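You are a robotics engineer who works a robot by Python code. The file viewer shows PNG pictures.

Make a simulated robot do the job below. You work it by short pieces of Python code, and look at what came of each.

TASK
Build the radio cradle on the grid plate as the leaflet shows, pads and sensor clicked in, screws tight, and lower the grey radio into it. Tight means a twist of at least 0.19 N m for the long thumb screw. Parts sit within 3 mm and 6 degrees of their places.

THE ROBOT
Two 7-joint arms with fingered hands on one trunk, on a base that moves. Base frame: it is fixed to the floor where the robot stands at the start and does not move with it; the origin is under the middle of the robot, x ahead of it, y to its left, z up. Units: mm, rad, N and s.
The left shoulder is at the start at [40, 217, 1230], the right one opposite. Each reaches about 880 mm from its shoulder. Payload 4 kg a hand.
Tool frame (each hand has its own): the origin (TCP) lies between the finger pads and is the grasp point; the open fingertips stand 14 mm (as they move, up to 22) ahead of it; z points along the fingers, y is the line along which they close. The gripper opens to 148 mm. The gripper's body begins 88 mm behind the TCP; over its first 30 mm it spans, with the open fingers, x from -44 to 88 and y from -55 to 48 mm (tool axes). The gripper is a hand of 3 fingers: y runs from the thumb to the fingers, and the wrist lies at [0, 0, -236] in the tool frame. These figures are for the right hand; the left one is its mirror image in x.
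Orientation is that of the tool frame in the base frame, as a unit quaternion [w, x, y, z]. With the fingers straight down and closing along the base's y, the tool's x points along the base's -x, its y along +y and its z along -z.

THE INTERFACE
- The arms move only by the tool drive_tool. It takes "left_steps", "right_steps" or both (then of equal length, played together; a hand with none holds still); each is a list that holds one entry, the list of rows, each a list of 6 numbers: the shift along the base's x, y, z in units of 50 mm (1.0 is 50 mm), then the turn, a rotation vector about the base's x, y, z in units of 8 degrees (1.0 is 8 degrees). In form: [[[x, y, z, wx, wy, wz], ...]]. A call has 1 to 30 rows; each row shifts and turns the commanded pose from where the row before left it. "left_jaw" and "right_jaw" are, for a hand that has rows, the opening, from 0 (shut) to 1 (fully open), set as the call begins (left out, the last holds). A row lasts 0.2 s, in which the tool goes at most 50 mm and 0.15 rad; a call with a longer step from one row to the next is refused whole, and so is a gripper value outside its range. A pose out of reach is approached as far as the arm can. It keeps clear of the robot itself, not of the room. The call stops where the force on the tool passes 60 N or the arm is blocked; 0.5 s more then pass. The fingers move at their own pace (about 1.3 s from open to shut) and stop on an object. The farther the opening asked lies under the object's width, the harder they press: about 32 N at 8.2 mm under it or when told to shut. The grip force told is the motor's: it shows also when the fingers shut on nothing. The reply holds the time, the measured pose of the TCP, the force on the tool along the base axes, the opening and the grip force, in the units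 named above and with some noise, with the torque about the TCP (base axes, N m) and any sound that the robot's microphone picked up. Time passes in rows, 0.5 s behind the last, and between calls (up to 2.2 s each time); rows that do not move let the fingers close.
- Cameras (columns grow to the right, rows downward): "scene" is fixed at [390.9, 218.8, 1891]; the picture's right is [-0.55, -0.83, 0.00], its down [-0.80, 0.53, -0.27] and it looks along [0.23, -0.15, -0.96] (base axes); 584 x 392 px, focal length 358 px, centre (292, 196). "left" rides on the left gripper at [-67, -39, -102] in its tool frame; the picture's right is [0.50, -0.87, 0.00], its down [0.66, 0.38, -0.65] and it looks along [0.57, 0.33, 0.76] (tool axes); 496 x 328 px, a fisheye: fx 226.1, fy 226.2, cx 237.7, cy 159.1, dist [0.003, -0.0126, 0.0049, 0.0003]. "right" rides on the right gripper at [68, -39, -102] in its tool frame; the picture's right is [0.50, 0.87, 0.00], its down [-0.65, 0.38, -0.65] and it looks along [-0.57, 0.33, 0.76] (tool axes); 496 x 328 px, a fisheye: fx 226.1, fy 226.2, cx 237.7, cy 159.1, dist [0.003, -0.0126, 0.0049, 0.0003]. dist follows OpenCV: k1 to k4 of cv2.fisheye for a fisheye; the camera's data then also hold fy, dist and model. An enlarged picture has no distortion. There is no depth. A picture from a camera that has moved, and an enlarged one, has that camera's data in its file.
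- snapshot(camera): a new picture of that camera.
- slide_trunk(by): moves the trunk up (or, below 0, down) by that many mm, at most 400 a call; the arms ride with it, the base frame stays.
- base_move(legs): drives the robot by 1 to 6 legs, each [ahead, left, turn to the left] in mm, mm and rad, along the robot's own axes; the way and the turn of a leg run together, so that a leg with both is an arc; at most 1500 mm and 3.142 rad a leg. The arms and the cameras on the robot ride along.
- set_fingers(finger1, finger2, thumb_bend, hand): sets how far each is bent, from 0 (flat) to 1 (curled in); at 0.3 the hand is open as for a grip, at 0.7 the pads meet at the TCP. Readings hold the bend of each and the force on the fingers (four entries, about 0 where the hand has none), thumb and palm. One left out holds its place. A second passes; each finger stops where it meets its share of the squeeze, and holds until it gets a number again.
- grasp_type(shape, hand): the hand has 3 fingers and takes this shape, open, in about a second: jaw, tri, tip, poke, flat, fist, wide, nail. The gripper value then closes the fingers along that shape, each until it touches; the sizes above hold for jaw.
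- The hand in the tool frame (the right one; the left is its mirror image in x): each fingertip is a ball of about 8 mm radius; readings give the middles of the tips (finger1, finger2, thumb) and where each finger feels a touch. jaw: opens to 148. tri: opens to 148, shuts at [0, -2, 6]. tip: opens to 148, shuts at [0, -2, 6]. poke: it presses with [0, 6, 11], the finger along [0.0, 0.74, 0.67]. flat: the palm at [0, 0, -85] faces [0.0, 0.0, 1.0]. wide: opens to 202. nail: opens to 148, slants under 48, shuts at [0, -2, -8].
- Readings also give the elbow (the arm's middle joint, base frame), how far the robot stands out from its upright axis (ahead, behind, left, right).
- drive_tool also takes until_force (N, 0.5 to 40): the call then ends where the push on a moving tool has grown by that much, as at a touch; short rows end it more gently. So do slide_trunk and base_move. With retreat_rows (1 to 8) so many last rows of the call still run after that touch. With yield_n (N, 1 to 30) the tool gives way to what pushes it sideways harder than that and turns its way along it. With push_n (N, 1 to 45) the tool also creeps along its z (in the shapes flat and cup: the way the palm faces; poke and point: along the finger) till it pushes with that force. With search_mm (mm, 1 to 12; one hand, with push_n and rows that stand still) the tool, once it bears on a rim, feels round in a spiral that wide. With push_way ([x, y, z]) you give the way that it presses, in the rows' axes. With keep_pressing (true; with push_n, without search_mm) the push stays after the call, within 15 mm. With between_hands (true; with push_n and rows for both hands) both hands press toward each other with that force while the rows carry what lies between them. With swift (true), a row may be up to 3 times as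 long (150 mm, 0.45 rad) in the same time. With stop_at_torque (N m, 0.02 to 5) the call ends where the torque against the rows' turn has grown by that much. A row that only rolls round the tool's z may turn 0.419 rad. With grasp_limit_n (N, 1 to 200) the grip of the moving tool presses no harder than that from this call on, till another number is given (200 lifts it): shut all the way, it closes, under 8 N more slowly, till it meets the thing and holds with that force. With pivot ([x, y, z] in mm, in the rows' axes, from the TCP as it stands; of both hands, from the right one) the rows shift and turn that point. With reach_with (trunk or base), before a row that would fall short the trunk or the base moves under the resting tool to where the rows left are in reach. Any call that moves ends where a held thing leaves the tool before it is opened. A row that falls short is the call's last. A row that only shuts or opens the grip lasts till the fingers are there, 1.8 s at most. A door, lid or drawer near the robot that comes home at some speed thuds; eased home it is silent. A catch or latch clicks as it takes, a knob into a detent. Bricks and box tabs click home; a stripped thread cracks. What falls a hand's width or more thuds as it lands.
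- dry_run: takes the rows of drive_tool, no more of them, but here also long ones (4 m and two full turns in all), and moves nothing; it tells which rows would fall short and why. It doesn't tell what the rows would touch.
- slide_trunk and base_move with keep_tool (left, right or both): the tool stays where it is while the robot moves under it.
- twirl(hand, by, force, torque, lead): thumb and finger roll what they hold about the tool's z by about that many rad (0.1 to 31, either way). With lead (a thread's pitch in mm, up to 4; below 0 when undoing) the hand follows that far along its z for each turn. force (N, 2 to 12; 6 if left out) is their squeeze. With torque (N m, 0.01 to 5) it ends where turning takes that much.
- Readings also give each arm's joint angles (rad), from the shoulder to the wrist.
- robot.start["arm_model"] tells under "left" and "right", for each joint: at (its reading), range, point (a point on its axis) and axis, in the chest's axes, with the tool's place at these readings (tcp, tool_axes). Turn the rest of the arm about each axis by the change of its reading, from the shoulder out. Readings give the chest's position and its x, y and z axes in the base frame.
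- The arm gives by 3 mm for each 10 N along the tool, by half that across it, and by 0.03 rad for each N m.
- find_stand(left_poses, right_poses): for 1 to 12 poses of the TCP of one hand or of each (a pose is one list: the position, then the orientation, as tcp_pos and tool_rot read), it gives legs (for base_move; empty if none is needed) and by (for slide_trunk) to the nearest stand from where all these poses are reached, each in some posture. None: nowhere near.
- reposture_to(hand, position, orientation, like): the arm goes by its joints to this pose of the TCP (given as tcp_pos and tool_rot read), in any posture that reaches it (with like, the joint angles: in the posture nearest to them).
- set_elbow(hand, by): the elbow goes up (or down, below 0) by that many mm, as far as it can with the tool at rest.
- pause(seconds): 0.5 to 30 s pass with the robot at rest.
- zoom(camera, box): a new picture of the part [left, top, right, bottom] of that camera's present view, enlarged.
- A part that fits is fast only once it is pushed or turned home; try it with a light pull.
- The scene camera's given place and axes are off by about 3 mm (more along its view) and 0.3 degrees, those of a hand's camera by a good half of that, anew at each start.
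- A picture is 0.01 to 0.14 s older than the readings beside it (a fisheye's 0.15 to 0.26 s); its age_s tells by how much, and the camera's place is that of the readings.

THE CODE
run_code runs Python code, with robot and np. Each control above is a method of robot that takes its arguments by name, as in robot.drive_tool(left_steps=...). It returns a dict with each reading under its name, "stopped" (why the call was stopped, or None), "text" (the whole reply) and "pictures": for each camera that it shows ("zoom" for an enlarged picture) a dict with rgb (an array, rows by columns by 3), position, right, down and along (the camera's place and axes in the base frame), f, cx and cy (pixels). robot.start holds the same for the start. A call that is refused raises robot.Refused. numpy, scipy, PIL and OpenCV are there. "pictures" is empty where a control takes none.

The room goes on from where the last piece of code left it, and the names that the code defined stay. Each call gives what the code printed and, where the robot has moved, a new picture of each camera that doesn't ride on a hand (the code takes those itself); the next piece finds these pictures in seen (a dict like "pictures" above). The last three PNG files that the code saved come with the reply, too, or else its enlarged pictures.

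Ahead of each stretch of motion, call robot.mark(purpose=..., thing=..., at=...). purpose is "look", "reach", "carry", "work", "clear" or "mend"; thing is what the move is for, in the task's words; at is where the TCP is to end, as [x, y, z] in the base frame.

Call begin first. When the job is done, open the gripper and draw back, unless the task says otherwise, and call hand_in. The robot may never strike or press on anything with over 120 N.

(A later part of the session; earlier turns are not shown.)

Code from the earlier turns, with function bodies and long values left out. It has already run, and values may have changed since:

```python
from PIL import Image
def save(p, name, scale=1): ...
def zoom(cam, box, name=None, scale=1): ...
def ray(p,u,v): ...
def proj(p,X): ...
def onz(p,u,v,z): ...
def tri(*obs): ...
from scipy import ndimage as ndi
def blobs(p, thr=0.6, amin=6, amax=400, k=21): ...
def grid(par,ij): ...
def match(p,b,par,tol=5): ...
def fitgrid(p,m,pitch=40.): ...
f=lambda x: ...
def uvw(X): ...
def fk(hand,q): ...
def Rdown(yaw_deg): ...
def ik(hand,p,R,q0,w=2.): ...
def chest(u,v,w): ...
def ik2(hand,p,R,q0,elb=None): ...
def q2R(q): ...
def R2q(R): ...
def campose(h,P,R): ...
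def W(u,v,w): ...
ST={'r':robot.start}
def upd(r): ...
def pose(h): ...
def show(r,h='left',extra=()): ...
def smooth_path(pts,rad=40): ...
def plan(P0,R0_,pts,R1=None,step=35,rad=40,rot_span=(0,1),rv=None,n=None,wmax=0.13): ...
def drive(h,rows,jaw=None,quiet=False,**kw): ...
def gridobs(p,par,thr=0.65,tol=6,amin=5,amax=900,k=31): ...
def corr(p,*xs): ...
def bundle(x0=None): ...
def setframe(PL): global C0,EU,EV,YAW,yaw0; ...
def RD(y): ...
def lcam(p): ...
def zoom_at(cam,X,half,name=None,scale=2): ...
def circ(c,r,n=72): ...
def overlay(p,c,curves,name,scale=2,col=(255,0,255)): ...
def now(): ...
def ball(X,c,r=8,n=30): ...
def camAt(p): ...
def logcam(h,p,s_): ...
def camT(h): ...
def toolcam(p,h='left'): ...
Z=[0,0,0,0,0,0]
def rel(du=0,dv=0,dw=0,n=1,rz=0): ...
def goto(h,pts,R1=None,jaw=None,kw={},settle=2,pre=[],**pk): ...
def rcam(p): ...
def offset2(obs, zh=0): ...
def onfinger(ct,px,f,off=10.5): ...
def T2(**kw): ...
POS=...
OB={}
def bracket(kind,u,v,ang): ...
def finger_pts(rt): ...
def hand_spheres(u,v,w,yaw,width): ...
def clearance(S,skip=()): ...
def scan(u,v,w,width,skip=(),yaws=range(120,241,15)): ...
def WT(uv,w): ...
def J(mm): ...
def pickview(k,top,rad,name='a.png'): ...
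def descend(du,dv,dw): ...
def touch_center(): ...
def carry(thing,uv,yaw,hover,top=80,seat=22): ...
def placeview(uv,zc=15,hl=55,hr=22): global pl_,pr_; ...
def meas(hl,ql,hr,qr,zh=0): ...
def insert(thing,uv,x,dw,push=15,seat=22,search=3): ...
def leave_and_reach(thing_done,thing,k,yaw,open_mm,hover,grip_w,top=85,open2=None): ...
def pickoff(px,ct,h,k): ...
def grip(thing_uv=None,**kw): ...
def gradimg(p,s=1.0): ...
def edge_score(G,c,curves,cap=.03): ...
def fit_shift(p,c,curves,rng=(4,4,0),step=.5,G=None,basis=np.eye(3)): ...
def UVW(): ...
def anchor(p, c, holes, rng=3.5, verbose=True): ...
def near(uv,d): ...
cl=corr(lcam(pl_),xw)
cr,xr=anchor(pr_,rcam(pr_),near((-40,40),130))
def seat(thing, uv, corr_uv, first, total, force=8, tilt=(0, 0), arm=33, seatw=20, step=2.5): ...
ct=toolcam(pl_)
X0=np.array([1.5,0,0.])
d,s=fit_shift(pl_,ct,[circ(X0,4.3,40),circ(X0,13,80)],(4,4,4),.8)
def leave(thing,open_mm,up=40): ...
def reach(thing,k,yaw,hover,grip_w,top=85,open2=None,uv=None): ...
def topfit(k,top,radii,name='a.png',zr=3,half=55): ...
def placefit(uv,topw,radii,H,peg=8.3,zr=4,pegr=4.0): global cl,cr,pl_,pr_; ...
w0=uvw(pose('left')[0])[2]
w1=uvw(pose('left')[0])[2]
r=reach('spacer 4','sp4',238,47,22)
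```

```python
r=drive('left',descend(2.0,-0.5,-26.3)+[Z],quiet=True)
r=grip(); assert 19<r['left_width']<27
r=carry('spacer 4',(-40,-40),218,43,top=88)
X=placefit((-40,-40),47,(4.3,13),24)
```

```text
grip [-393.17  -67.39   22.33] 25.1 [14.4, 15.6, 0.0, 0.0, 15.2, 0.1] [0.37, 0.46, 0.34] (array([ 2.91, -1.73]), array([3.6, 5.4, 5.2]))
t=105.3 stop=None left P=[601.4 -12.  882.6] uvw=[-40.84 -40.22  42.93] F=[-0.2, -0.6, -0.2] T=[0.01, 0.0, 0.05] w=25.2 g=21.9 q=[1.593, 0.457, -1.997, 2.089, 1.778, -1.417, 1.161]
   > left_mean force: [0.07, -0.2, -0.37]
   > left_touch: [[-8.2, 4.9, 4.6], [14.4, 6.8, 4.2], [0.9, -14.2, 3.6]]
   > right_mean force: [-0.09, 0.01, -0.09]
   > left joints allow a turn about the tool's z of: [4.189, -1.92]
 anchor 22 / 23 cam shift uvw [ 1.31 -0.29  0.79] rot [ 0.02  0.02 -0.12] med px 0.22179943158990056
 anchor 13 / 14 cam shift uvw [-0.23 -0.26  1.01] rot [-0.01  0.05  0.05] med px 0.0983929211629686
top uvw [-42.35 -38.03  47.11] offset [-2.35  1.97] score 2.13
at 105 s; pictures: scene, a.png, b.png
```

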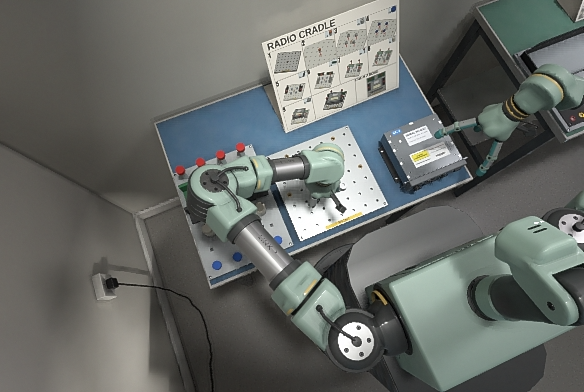

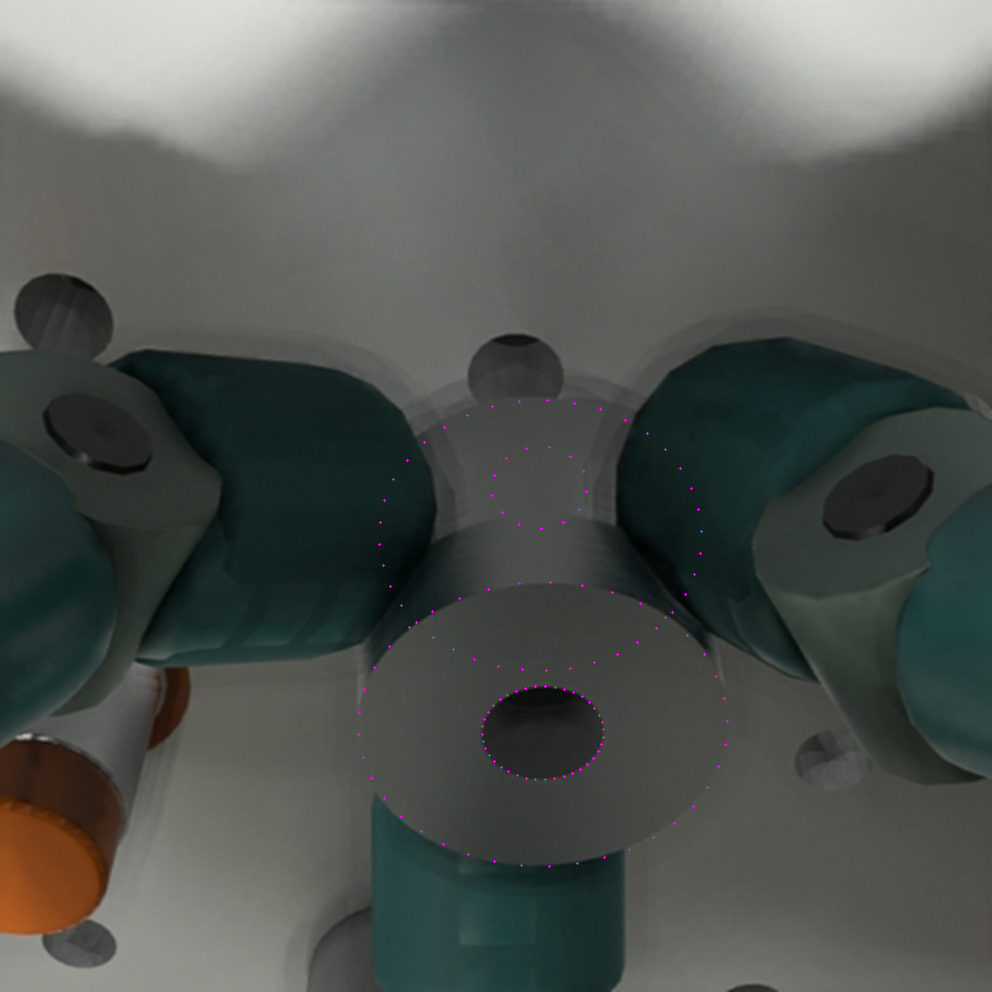

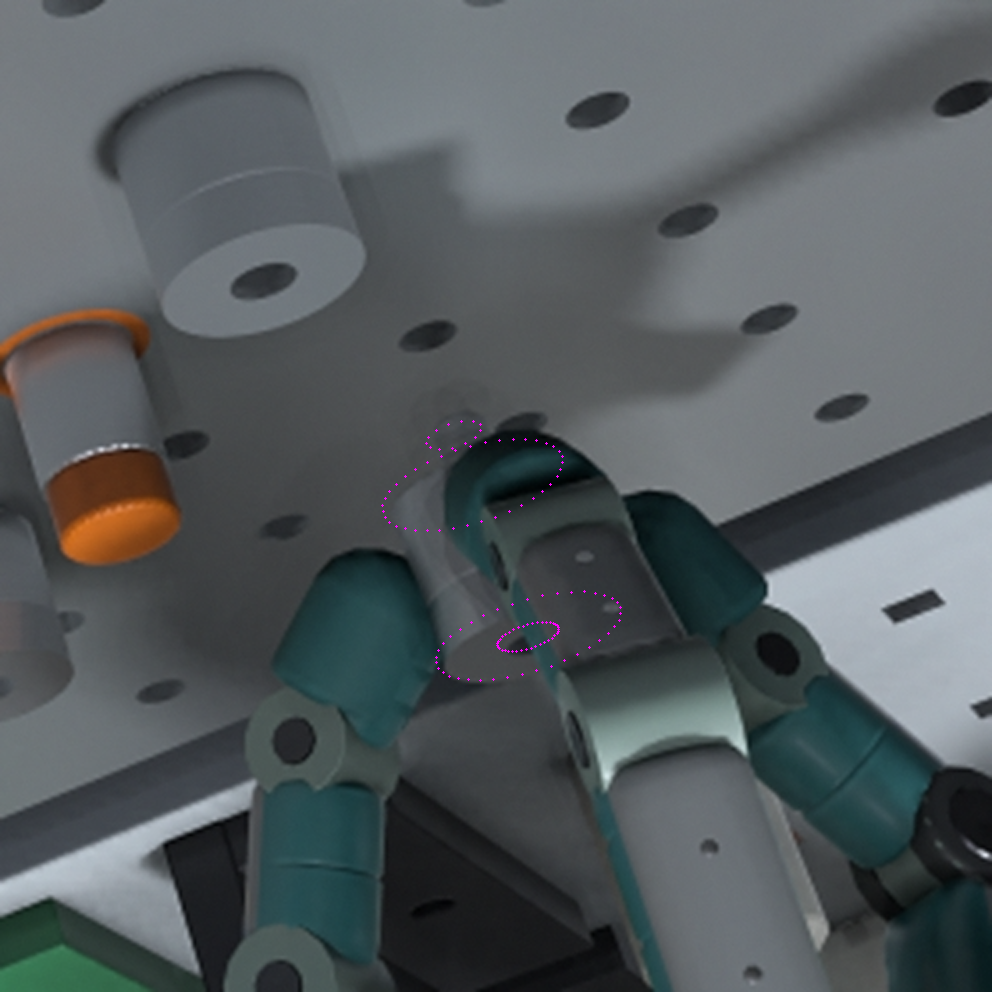

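```python
w0=uvw(pose('left')[0])[2]
r=seat('spacer 4',(-40,-40),(2.2,-1.5),-11,-29)
w1=uvw(pose('left')[0])[2]; print('went',w1-w0)
OB['sp4']=[('c',-40,-40,13,24)]
gone=[]
for k in('pad1','pad2','pad3','pad4'):
    gone.append(k); print(k,scan(*POS[k],16,36,gone,range(120,241,10)))
for t,k in(((40,40),'sp1'),((-40,40),'sp2'),((40,-40),'sp3'),((-40,-40),'sp4')): print(t,scan(*t,38,36,(k,),range(120,241,10)))
p2=zoom_at('right',W(*POS['pad1'],5),14,'b.png')
```

```text
t=108.6 stop=stopped in row 8 (left hand): the force on the tool changed by as much as was asked; the commanded pose now lies on the row's line, as far along as the tool got left P=[598.9 -13.3 857.9] uvw=[-39.09 -42.43  18.23] F=[-1.1, -1.2, 2.4] T=[0.03, -0.01, 0.01] w=25.6 g=31.6 q=[1.536, 0.449, -2.012, 2.061, 1.714, -1.4, 1.161]
   > left_touch: [[-8.0, 5.9, 3.9], [13.2, 7.9, 4.6], [1.4, -13.0, 3.9]]
   > left joints allow a turn about the tool's z of: [4.189, -1.745]
   > stopped in row 8 (left hand): the force on the tool changed by as much as was asked; the commanded pose now lies on the row's line, as far along as the tool got
went -24.700000000000045
pad1 120:30 130:27 140:21 150:15 160:11 170:8 180:7 190:8 200:11 210:15 220:21 230:24 240:30
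pad2 120:32 130:27 140:21 150:15 160:11 170:8 180:7 190:8 200:11 210:15 220:21 230:27 240:32
pad3 120:31 130:26 140:21 150:15 160:11 170:8 180:7 190:8 200:11 210:15 220:21 230:27 240:31
pad4 120:42 130:51 140:60 150:54 160:45 170:36 180:29 190:24 200:22 210:23 220:27 230:34 240:42
(40, 40) 120:10 130:13 140:18 150:23 160:25 170:25 180:23 190:18 200:13 210:10 220:8 230:8 240:10
(-40, 40) 120:23 130:25 140:25 150:23 160:18 170:13 180:10 190:8 200:8 210:10 220:13 230:18 240:23
(40, -40) 120:10 130:8 140:8 150:10 160:13 170:18 180:23 190:25 200:25 210:23 220:18 230:13 240:10
(-40, -40) 120:23 130:18 140:13 150:10 160:8 170:8 180:10 190:13 200:18 210:23 220:25 230:25 240:23
at 109 s; pictures: scene, b.png
```

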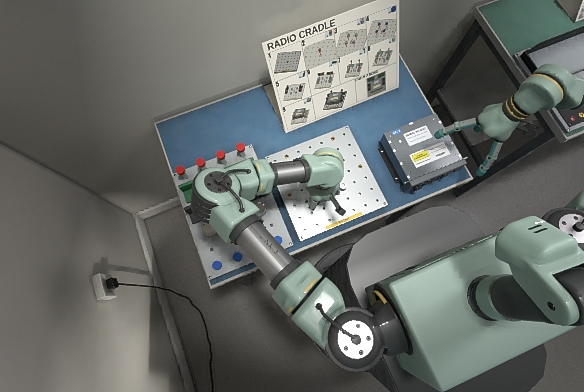

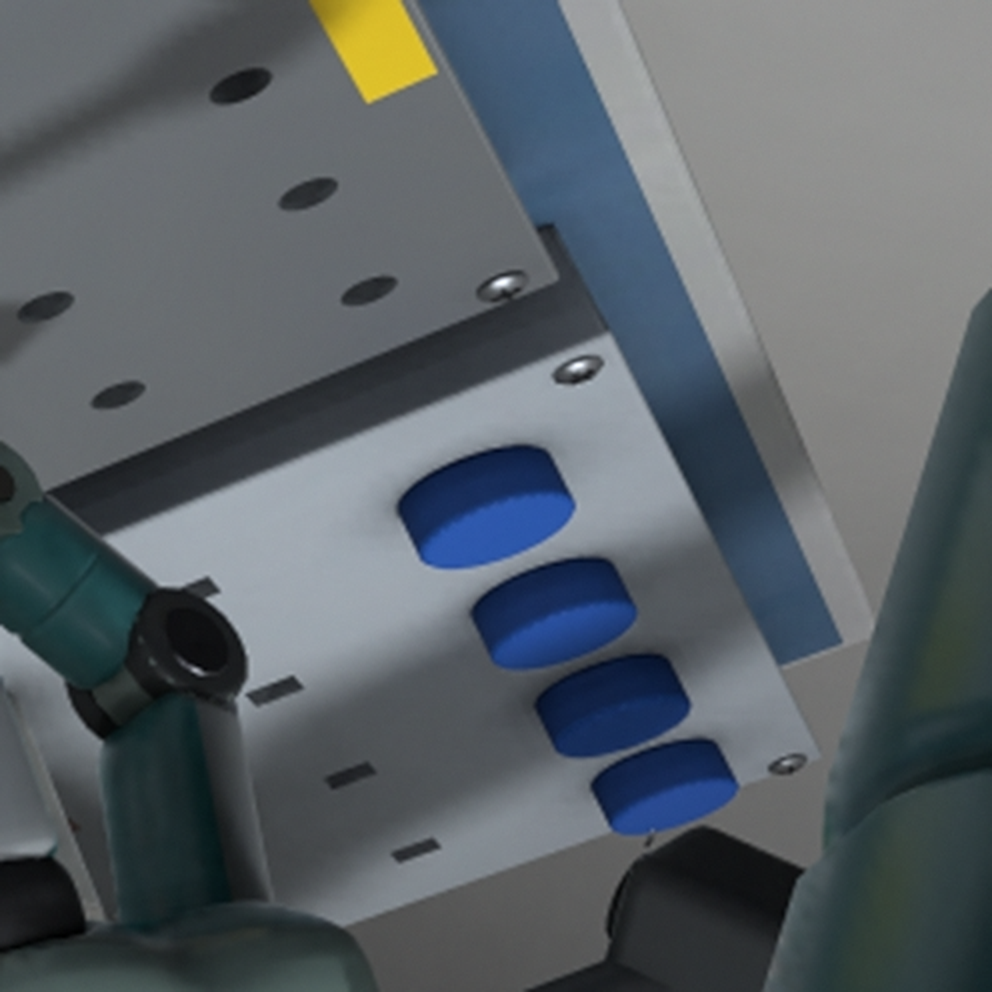

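```python
OFF=np.array([-0.7,-0.1])
leave('spacer 4',36); r=reach('pad 1','pad1',198,31,15,top=72)
dv=topfit('pad1',9.8,(13,))
p2=zoom_at('right',W(0,0,15),30,'b.png')
```

```text
t=113.1 stop=None left P=[554.4 163.7 872.4] uvw=[-204.47 -119.62   32.73] F=[0.4, -0.6, -0.1] T=[-0.02, 0.0, 0.01] w=36.4 g=0.1 q=[1.56, 1.011, -2.1, 2.421, 1.557, -1.454, 0.653]
   > left_mean force: [-0.17, 0.09, -0.17]
   > right_mean force: [0.19, -0.03, 0.09]
   > left joints allow a turn about the tool's z of: [3.665, -2.269]
top in tool [ 3.2  -0.98 22.99] score 2.15 vision duvw [ -1.87   2.84 -22.98] world duvw [ -2.13   1.22 -22.93]
at 113 s; pictures: scene, a.png, b.png
```

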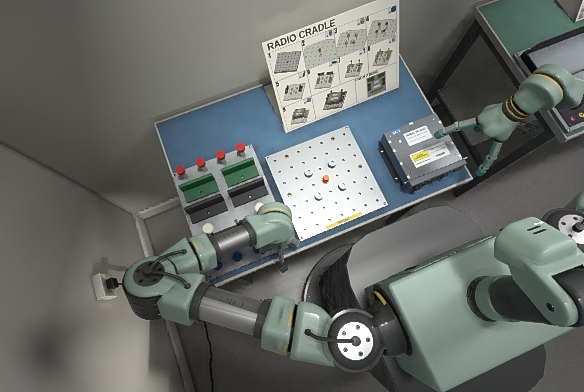

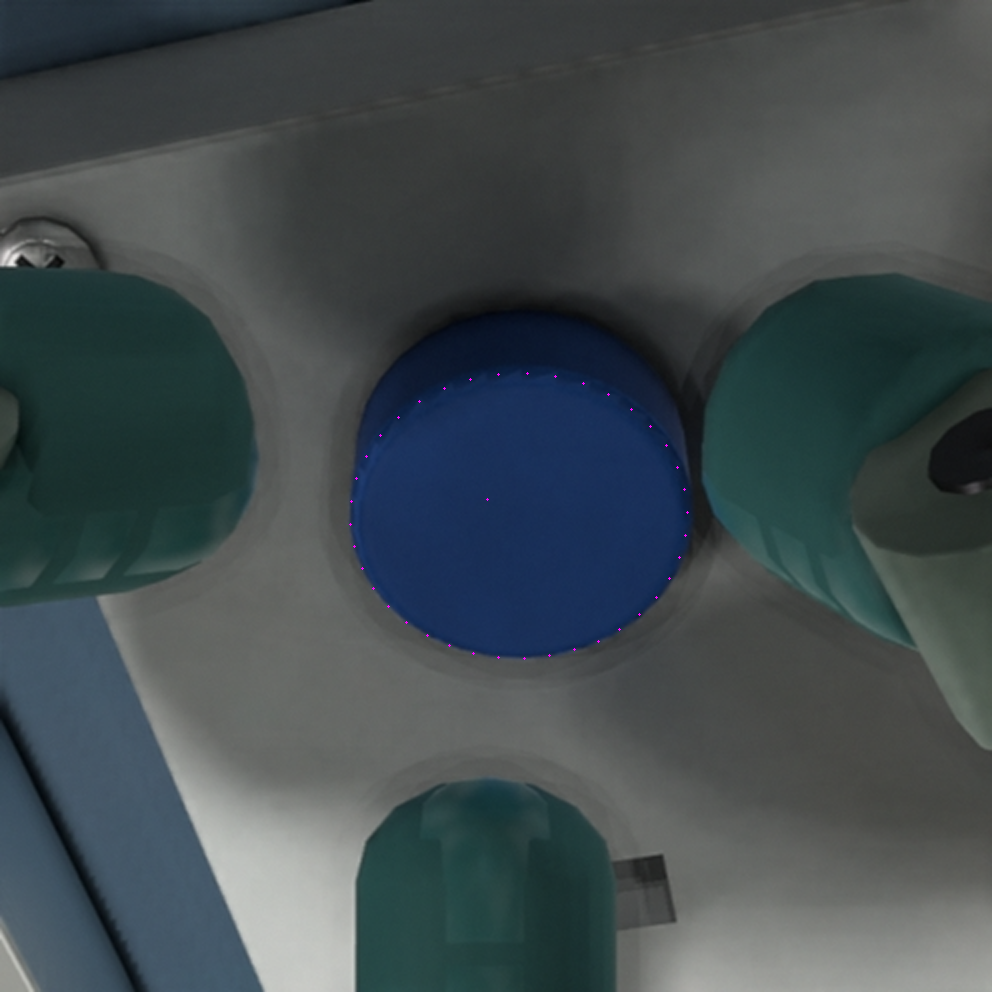

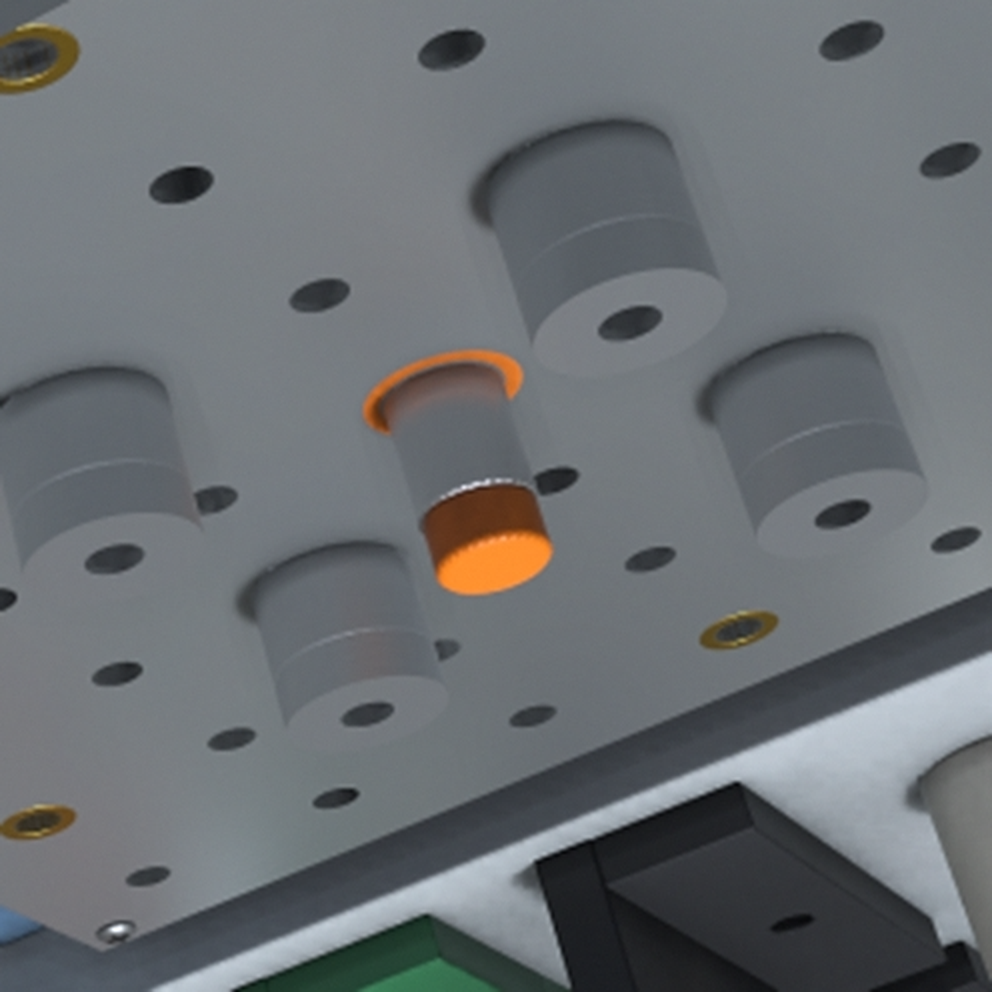

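```python
r=drive('left',rel(-1.9,2.3,-6)+rel(0,0,-6)+[Z]*2,quiet=True)
dv=topfit('pad1',9.8,(13,))
c=dv[:2]*0.8 if np.hypot(*dv[:2])>0.8 else (0,0)
r=drive('left',rel(c[0],c[1],-2)+rel(0,0,-9,6),until_force=4)
dv=topfit('pad1',9.8,(13,)); print(r['left_fingertips'],r['left_finger forces'])
p2=zoom_at('right',W(*POS['pad1'],8),14,'b.png')
```

```text
top in tool [-1.91 -1.8   9.35] score 2.24 vision duvw [-1.08 -2.34 -9.36] world duvw [-1.36 -1.69 -9.93]
t=115.4 stop=stopped in row 4 (left hand): the force on the tool changed by as much as was asked; the commanded pose now lies on the row's line, as far along as the tool got left P=[556.8 164.9 856.7] uvw=[-206.1  -117.49   17.03] F=[0.3, 0.1, 0.8] T=[-0.02, 0.05, 0.01] w=37.0 g=0.1 q=[1.518, 1.009, -2.101, 2.391, 1.513, -1.433, 0.634]
   > left_touch: [[-23.2, 9.5, 14.7], -, -]
   > left joints allow a turn about the tool's z of: [3.665, -2.269]
   > stopped in row 4 (left hand): the force on the tool changed by as much as was asked; the commanded pose now lies on the row's line, as far along as the tool got
top in tool [-0.57 -0.72  6.2 ] score 2.25 vision duvw [-0.49 -0.74 -6.21] world duvw [-0.5  -0.91 -7.23]
[[-21.9, 13.5, 6.5], [23.5, 13.4, 5.6], [-0.2, -25.6, 6.2]] [0.6, 0.0, 0.0, 0.0, 0.0, 0.0]
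at 115 s; pictures: scene, a.png, b.png
```

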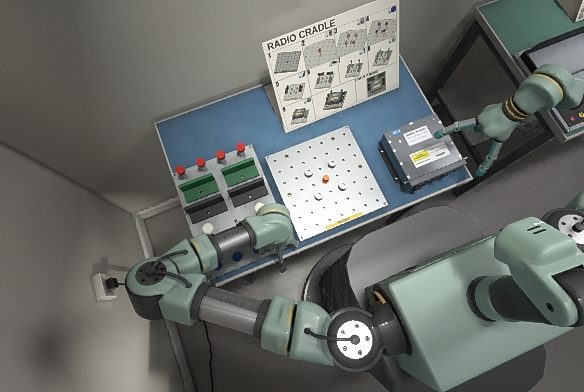

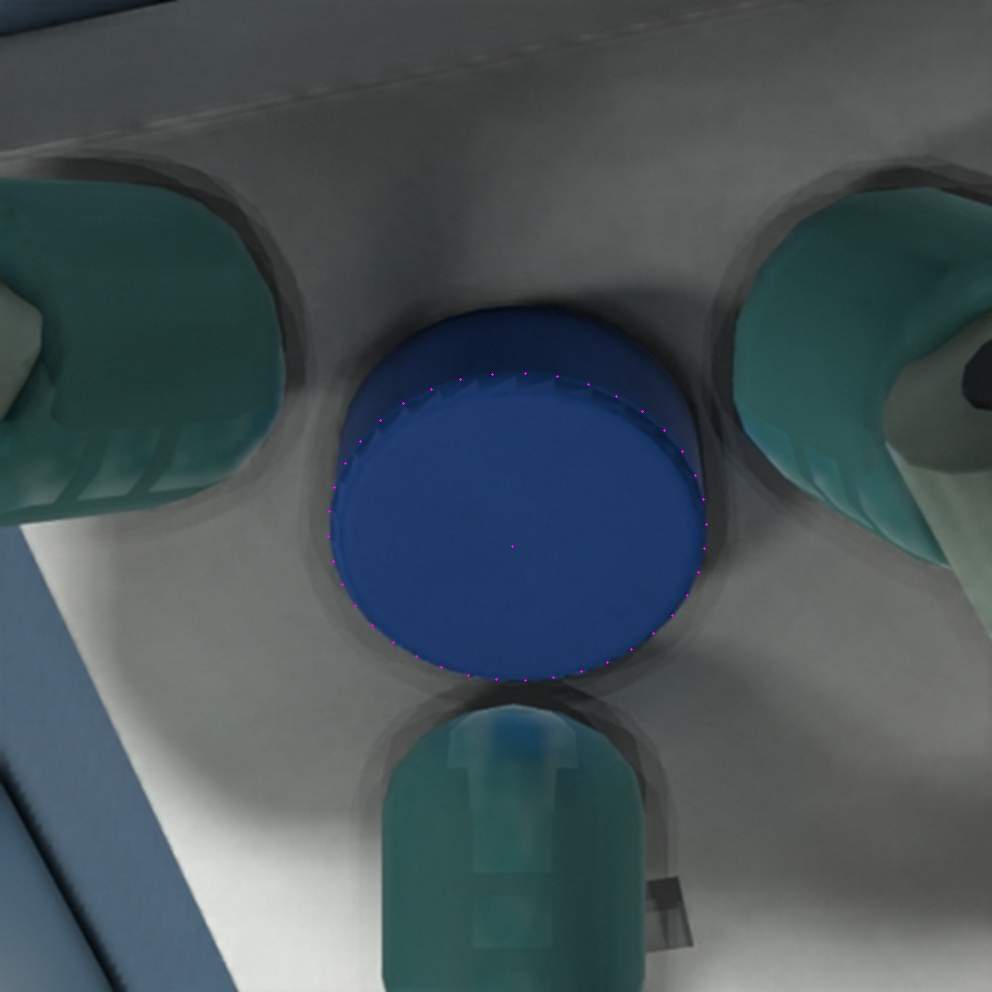

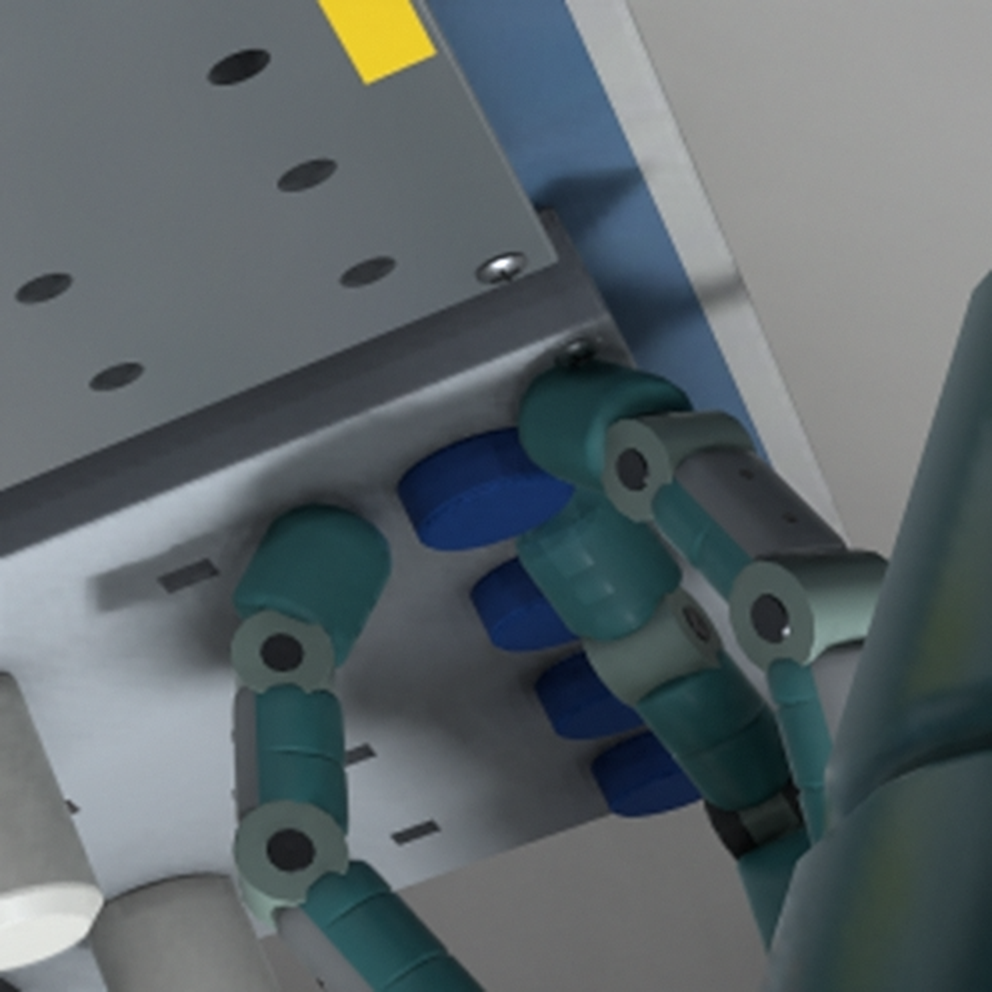

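```python
r=drive('left',rel(-0.3,-0.4,-2.5,1)+[Z]*2); print(r['left_finger forces'])
r=drive('left',[Z]*3,jaw=0,grasp_limit_n=16); print(r['left_finger forces'],r['left_fingertips'])
dv=topfit('pad1',9.8,(13,))
p2=zoom_at('right',W(*POS['pad1'],8),14,'b.png')
```

```text
t=116.5 stop=None left P=[557.  165.1 856.8] uvw=[-206.34 -117.33   17.13] F=[1.0, -0.3, 8.4] T=[-0.05, -0.03, -0.03] w=35.0 g=0.1 q=[1.517, 1.012, -2.1, 2.391, 1.508, -1.429, 0.63]
   > left_mean force: [0.45, -1.01, 7.16]
   > left_touch: [[-24.1, 9.4, 14.9], [21.7, 11.2, 14.8], [-1.5, -27.8, 15.2]]
   > right_mean force: [0.17, 0.32, 0.12]
   > left joints allow a turn about the tool's z of: [3.665, -2.269]
[2.7, 3.8, 0.0, 0.0, 2.0, 0.1]
t=117.7 stop=None left P=[557.3 167.1 855.8] uvw=[-208.36 -117.42   16.13] F=[0.8, -0.4, 5.7] T=[0.04, 0.02, -0.02] w=23.2 g=15.5 q=[1.515, 1.012, -2.101, 2.389, 1.508, -1.431, 0.63]
   > left_mean force: [0.11, -0.22, 7.79]
   > left_touch: [[-13.0, 6.1, 5.6], [10.5, 8.0, 5.9], [-0.5, -14.4, 7.2]]
   > right_mean force: [0.06, 0.04, -0.25]
   > left joints allow a turn about the tool's z of: [3.665, -2.269]
[14.9, 15.3, 0.1, 0.0, 16.3, 0.0] [[-16.3, 9.8, 5.1], [14.9, 8.9, 5.1], [0.9, -17.2, 5.3]]
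top in tool [-1.36 -0.14  6.45] score 1.66 vision duvw [ 0.3  -1.28 -6.46] world duvw [ 1.76 -0.98 -6.33]
at 118 s; pictures: scene, a.png, b.png
```

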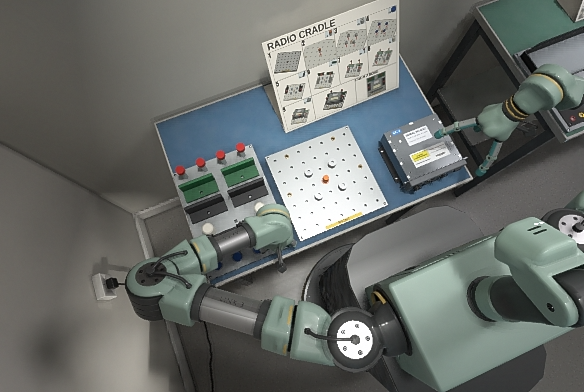

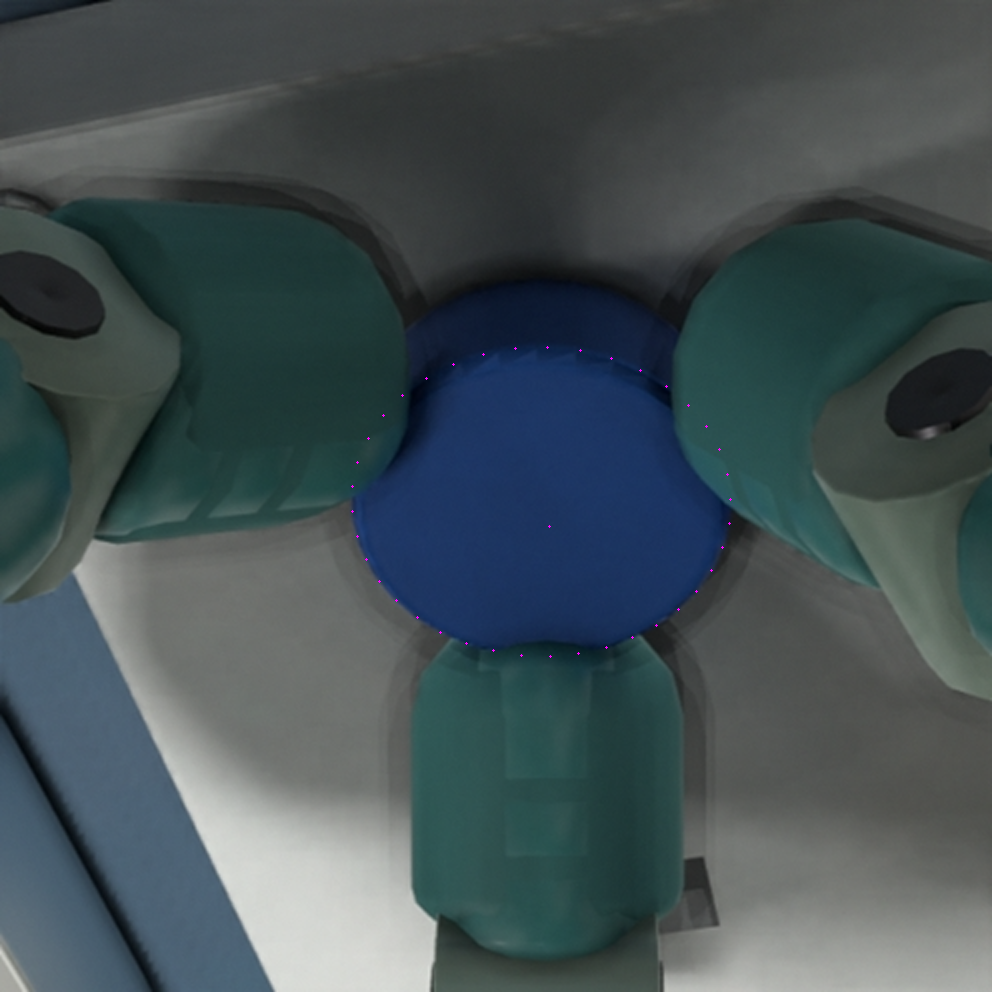

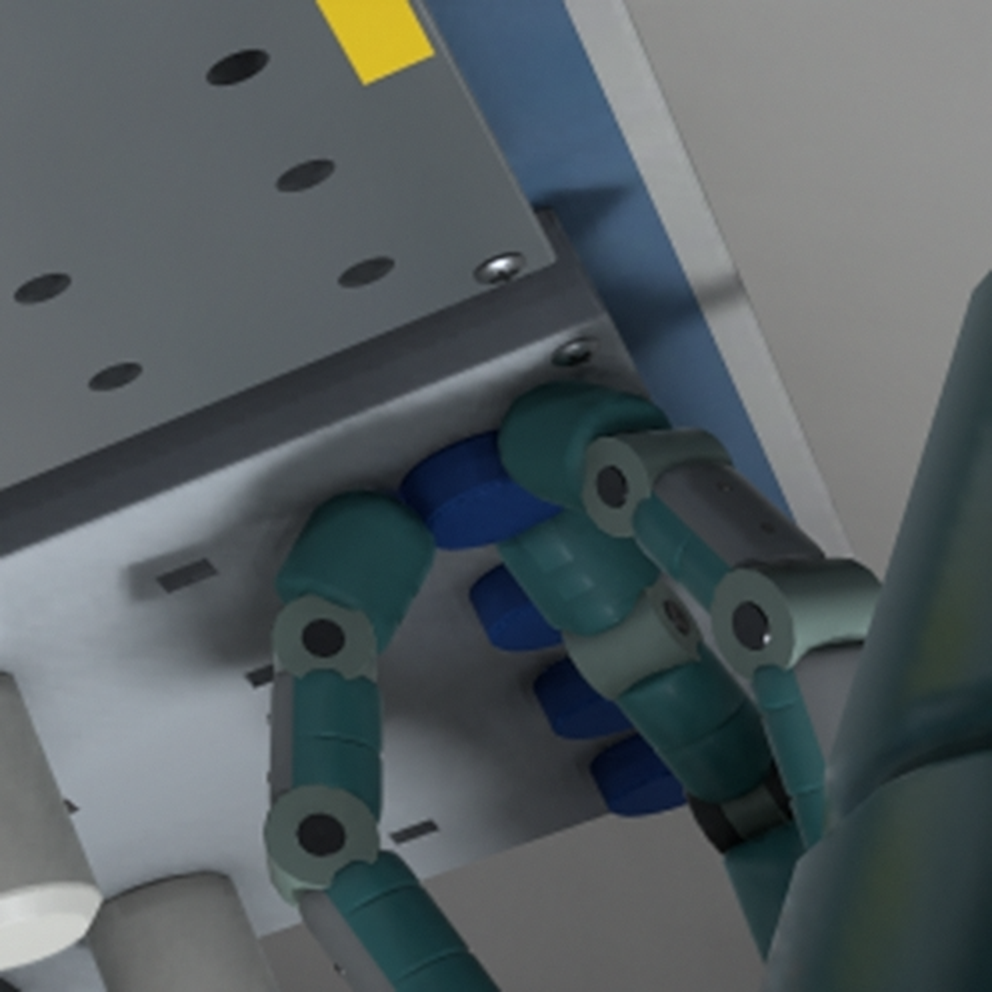

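```python
robot.mark(purpose='carry',thing='pad 1',at=WT((40,40),39).tolist())
r=drive('left',rel(0,0,8,2)+[Z]*2); print(r['left_finger forces'],r['left_fingertips'])
def heldfit(z0,radii,name='a.png',zr=3):
    P,R=pose('left'); p=zoom_at('left',P+R@np.array([0,0,z0]),55); ct=toolcam(p); X0=np.array([0,0,z0],float)
    d,s=fit_shift(p,ct,[circ(X0,r_,40 if r_<6 else 80) for r_ in radii],(4,4,zr),.8); X=X0+d
    overlay(p,ct,[circ(X,r_,40) for r_ in radii]+[[0,0,X[2]]],name); print('held top in tool',X,round(s,2)); return X
heldfit(7,(13,))
p2=zoom_at('right',W(*POS['pad1'],10),14,'b.png')
```

```text
t=118.6 stop=None left P=[555.7 166.8 862.4] uvw=[-207.76 -118.93   22.73] F=[2.5, -0.1, -1.0] T=[-0.01, -0.08, 0.03] w=23.2 g=16.6 q=[1.532, 1.018, -2.1, 2.403, 1.527, -1.442, 0.635]
   > left_mean force: [2.05, -0.86, -0.25]
   > left_touch: [[-12.3, 6.3, 5.1], [11.6, 6.2, 4.8], [-0.9, -13.0, 5.2]]
   > right_mean force: [0.1, -0.23, 0.16]
   > left joints allow a turn about the tool's z of: [3.665, -2.269]
[13.4, 14.2, 0.1, 0.0, 13.9, 0.1] [[-16.3, 9.8, 5.1], [14.9, 8.9, 5.1], [0.9, -17.2, 5.3]]
held top in tool [-0.07  0.94  7.19] 1.4
at 119 s; pictures: scene, a.png, b.png
```

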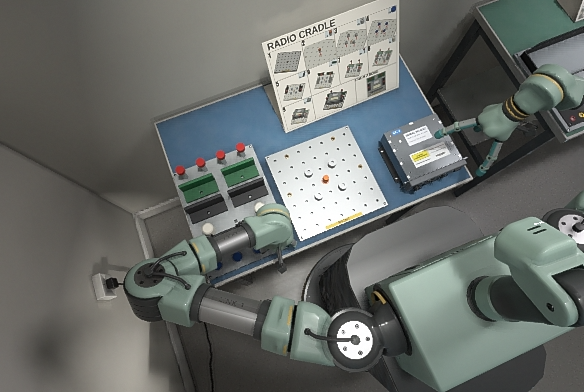

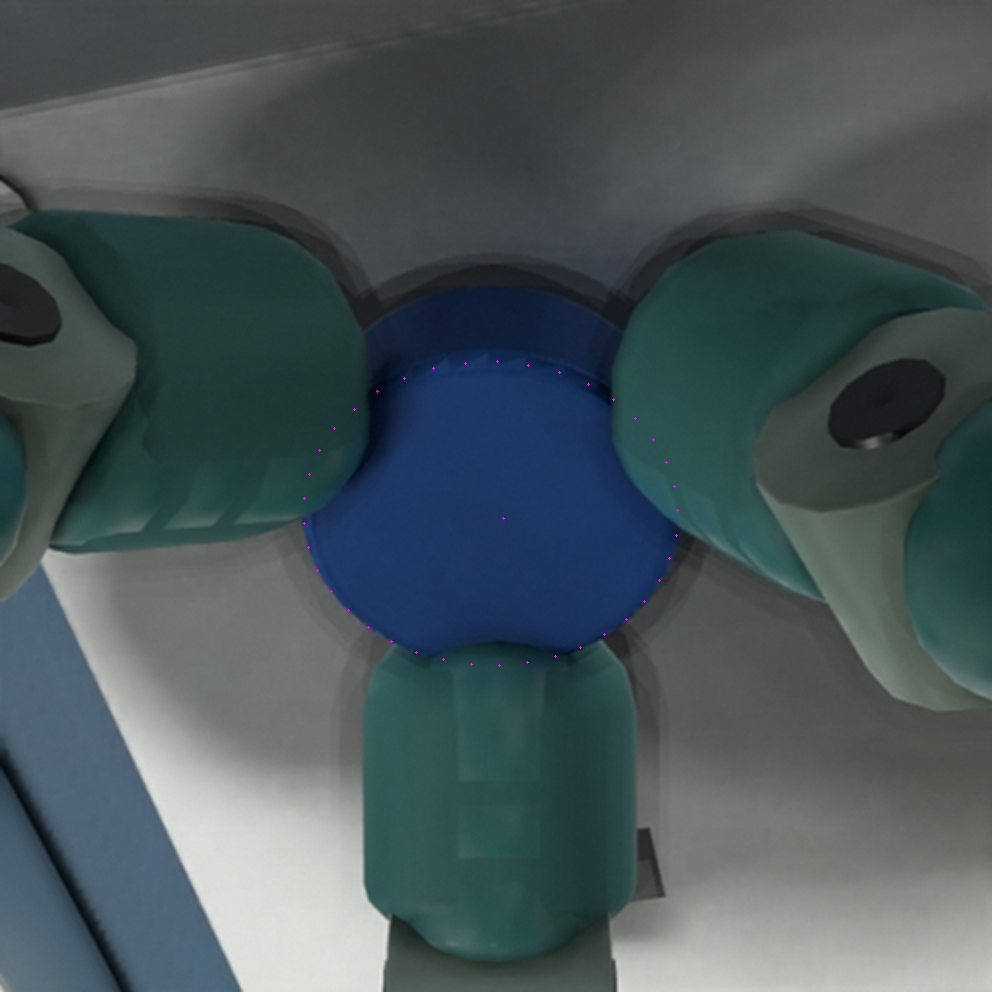

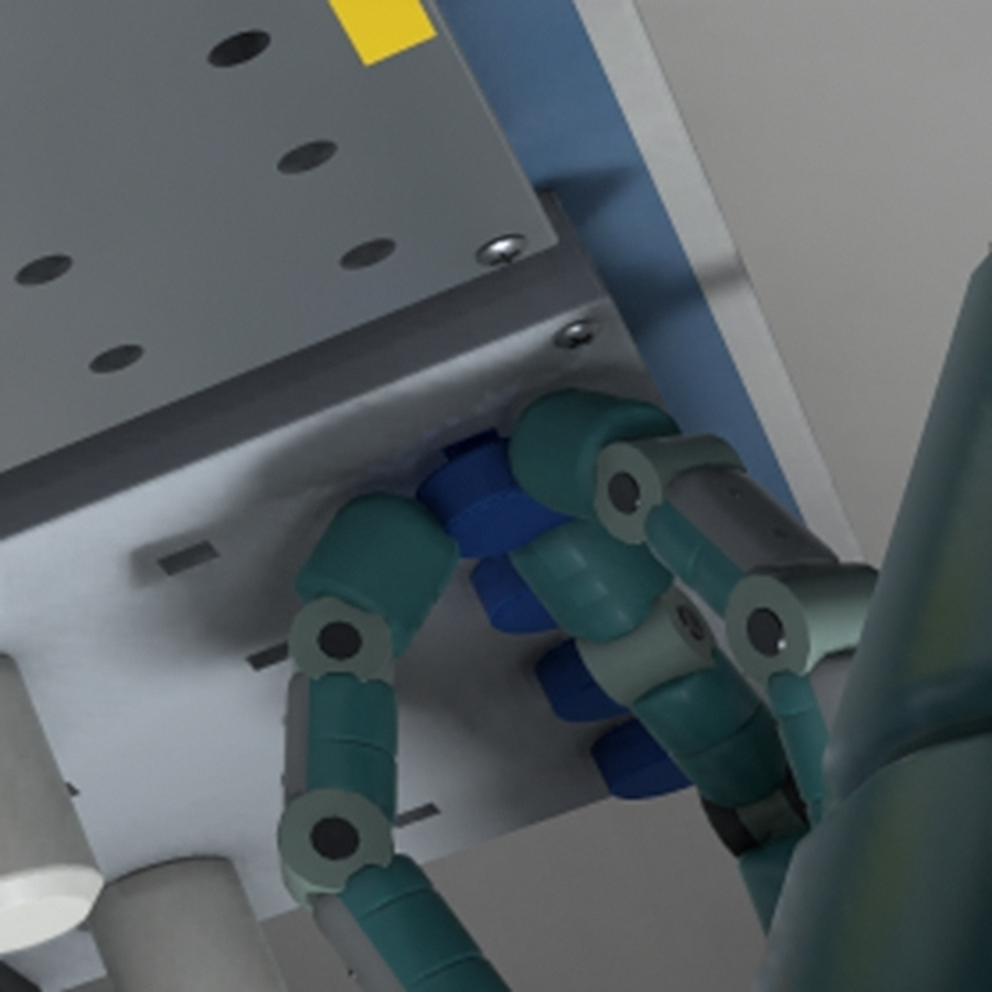

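```python
box=[185,110,290,215]
A=zoom('left',box)
r=upd(robot.pause(seconds=2)); show(r); print(r['left_finger forces'],r['left_fingertips'])
B=zoom('left',box)
Image.fromarray(np.hstack([A['rgb'],B['rgb']])).save('a.png')
def bluemask(p): x=p['rgb'].astype(float); return (x[...,2]>1.6*x[...,1])&(x[...,2]>25)
for p in (A,B):
    m=bluemask(p); col=m[:,225:270].mean(1); ys=np.nonzero(col>.5)[0]; print(ys.min(),ys.max(),m.sum(),ndi.center_of_mass(m))
```

```text
t=120.6 stop=None left P=[556.1 166.8 862.3] uvw=[-207.84 -118.54   22.63] F=[1.5, -1.5, 0.3] T=[0.03, -0.01, 0.01] w=23.2 g=15.6 q=[1.532, 1.018, -2.1, 2.402, 1.527, -1.44, 0.634]
   > left_mean force: [0.79, -0.17, 0.25]
   > left_touch: [[-11.9, 6.3, 4.4], [10.4, 5.9, 5.0], [-0.5, -12.5, 4.5]]
   > right_mean force: [-0.08, -0.01, -0.13]
[13.6, 13.8, 0.1, 0.1, 14.0, 0.0] [[-16.3, 9.8, 5.1], [14.9, 8.9, 5.1], [0.9, -17.2, 5.3]]
22 210 27522 (np.float64(124.80455635491607), np.float64(233.16990044328173))
20 209 27471 (np.float64(124.06060936988096), np.float64(233.2897237086382))
at 121 s; pictures: scene, a.png
```

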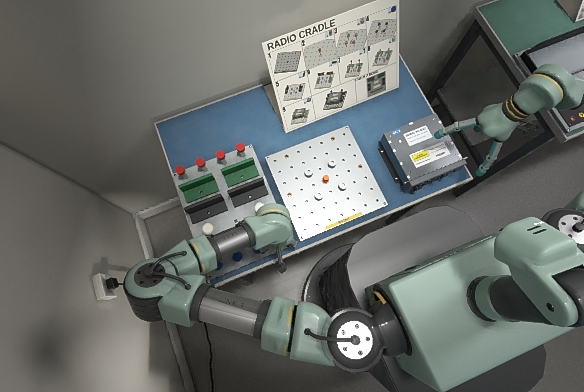

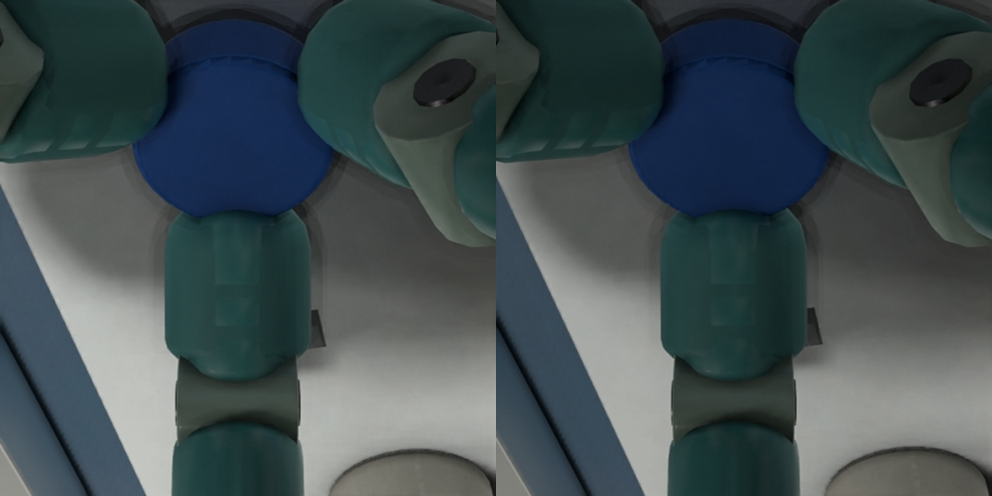

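```python
r=carry('pad 1',(40,40),182,53,top=82,seat=39)
X=placefit((40,40),47.5,(13,),8.5,peg=8,zr=3)
```

```text
t=124.1 stop=None left P=[ 666.7 -108.2  893.7] uvw=[41.26 42.1  54.03] F=[0.8, 0.7, 0.1] T=[0.01, 0.01, 0.01] w=23.1 g=15.6 q=[1.574, 0.22, -1.902, 1.66, 1.965, -1.475, 0.332]
   > left_mean force: [0.08, -0.42, -0.71]
   > left_touch: [[-11.8, 5.6, 5.6], [9.4, 6.6, 5.0], [-1.0, -12.7, 4.7]]
   > right_mean force: [-0.19, -0.21, 0.33]
   > left joints allow a turn about the tool's z of: [3.491, -3.142]
 anchor 18 / 19 cam shift uvw [ 1.21 -0.07  0.62] rot [ 0.14 -0.01 -0.02] med px 0.17732045340824243
 anchor 16 / 16 cam shift uvw [ 0.85  0.5  -0.03] rot [-0.01  0.03  0.1 ] med px 0.3196067765422299
top uvw [42.08 40.23 48.36] offset [2.08 0.23] score 1.7
at 124 s; pictures: scene, a.png, b.png
```

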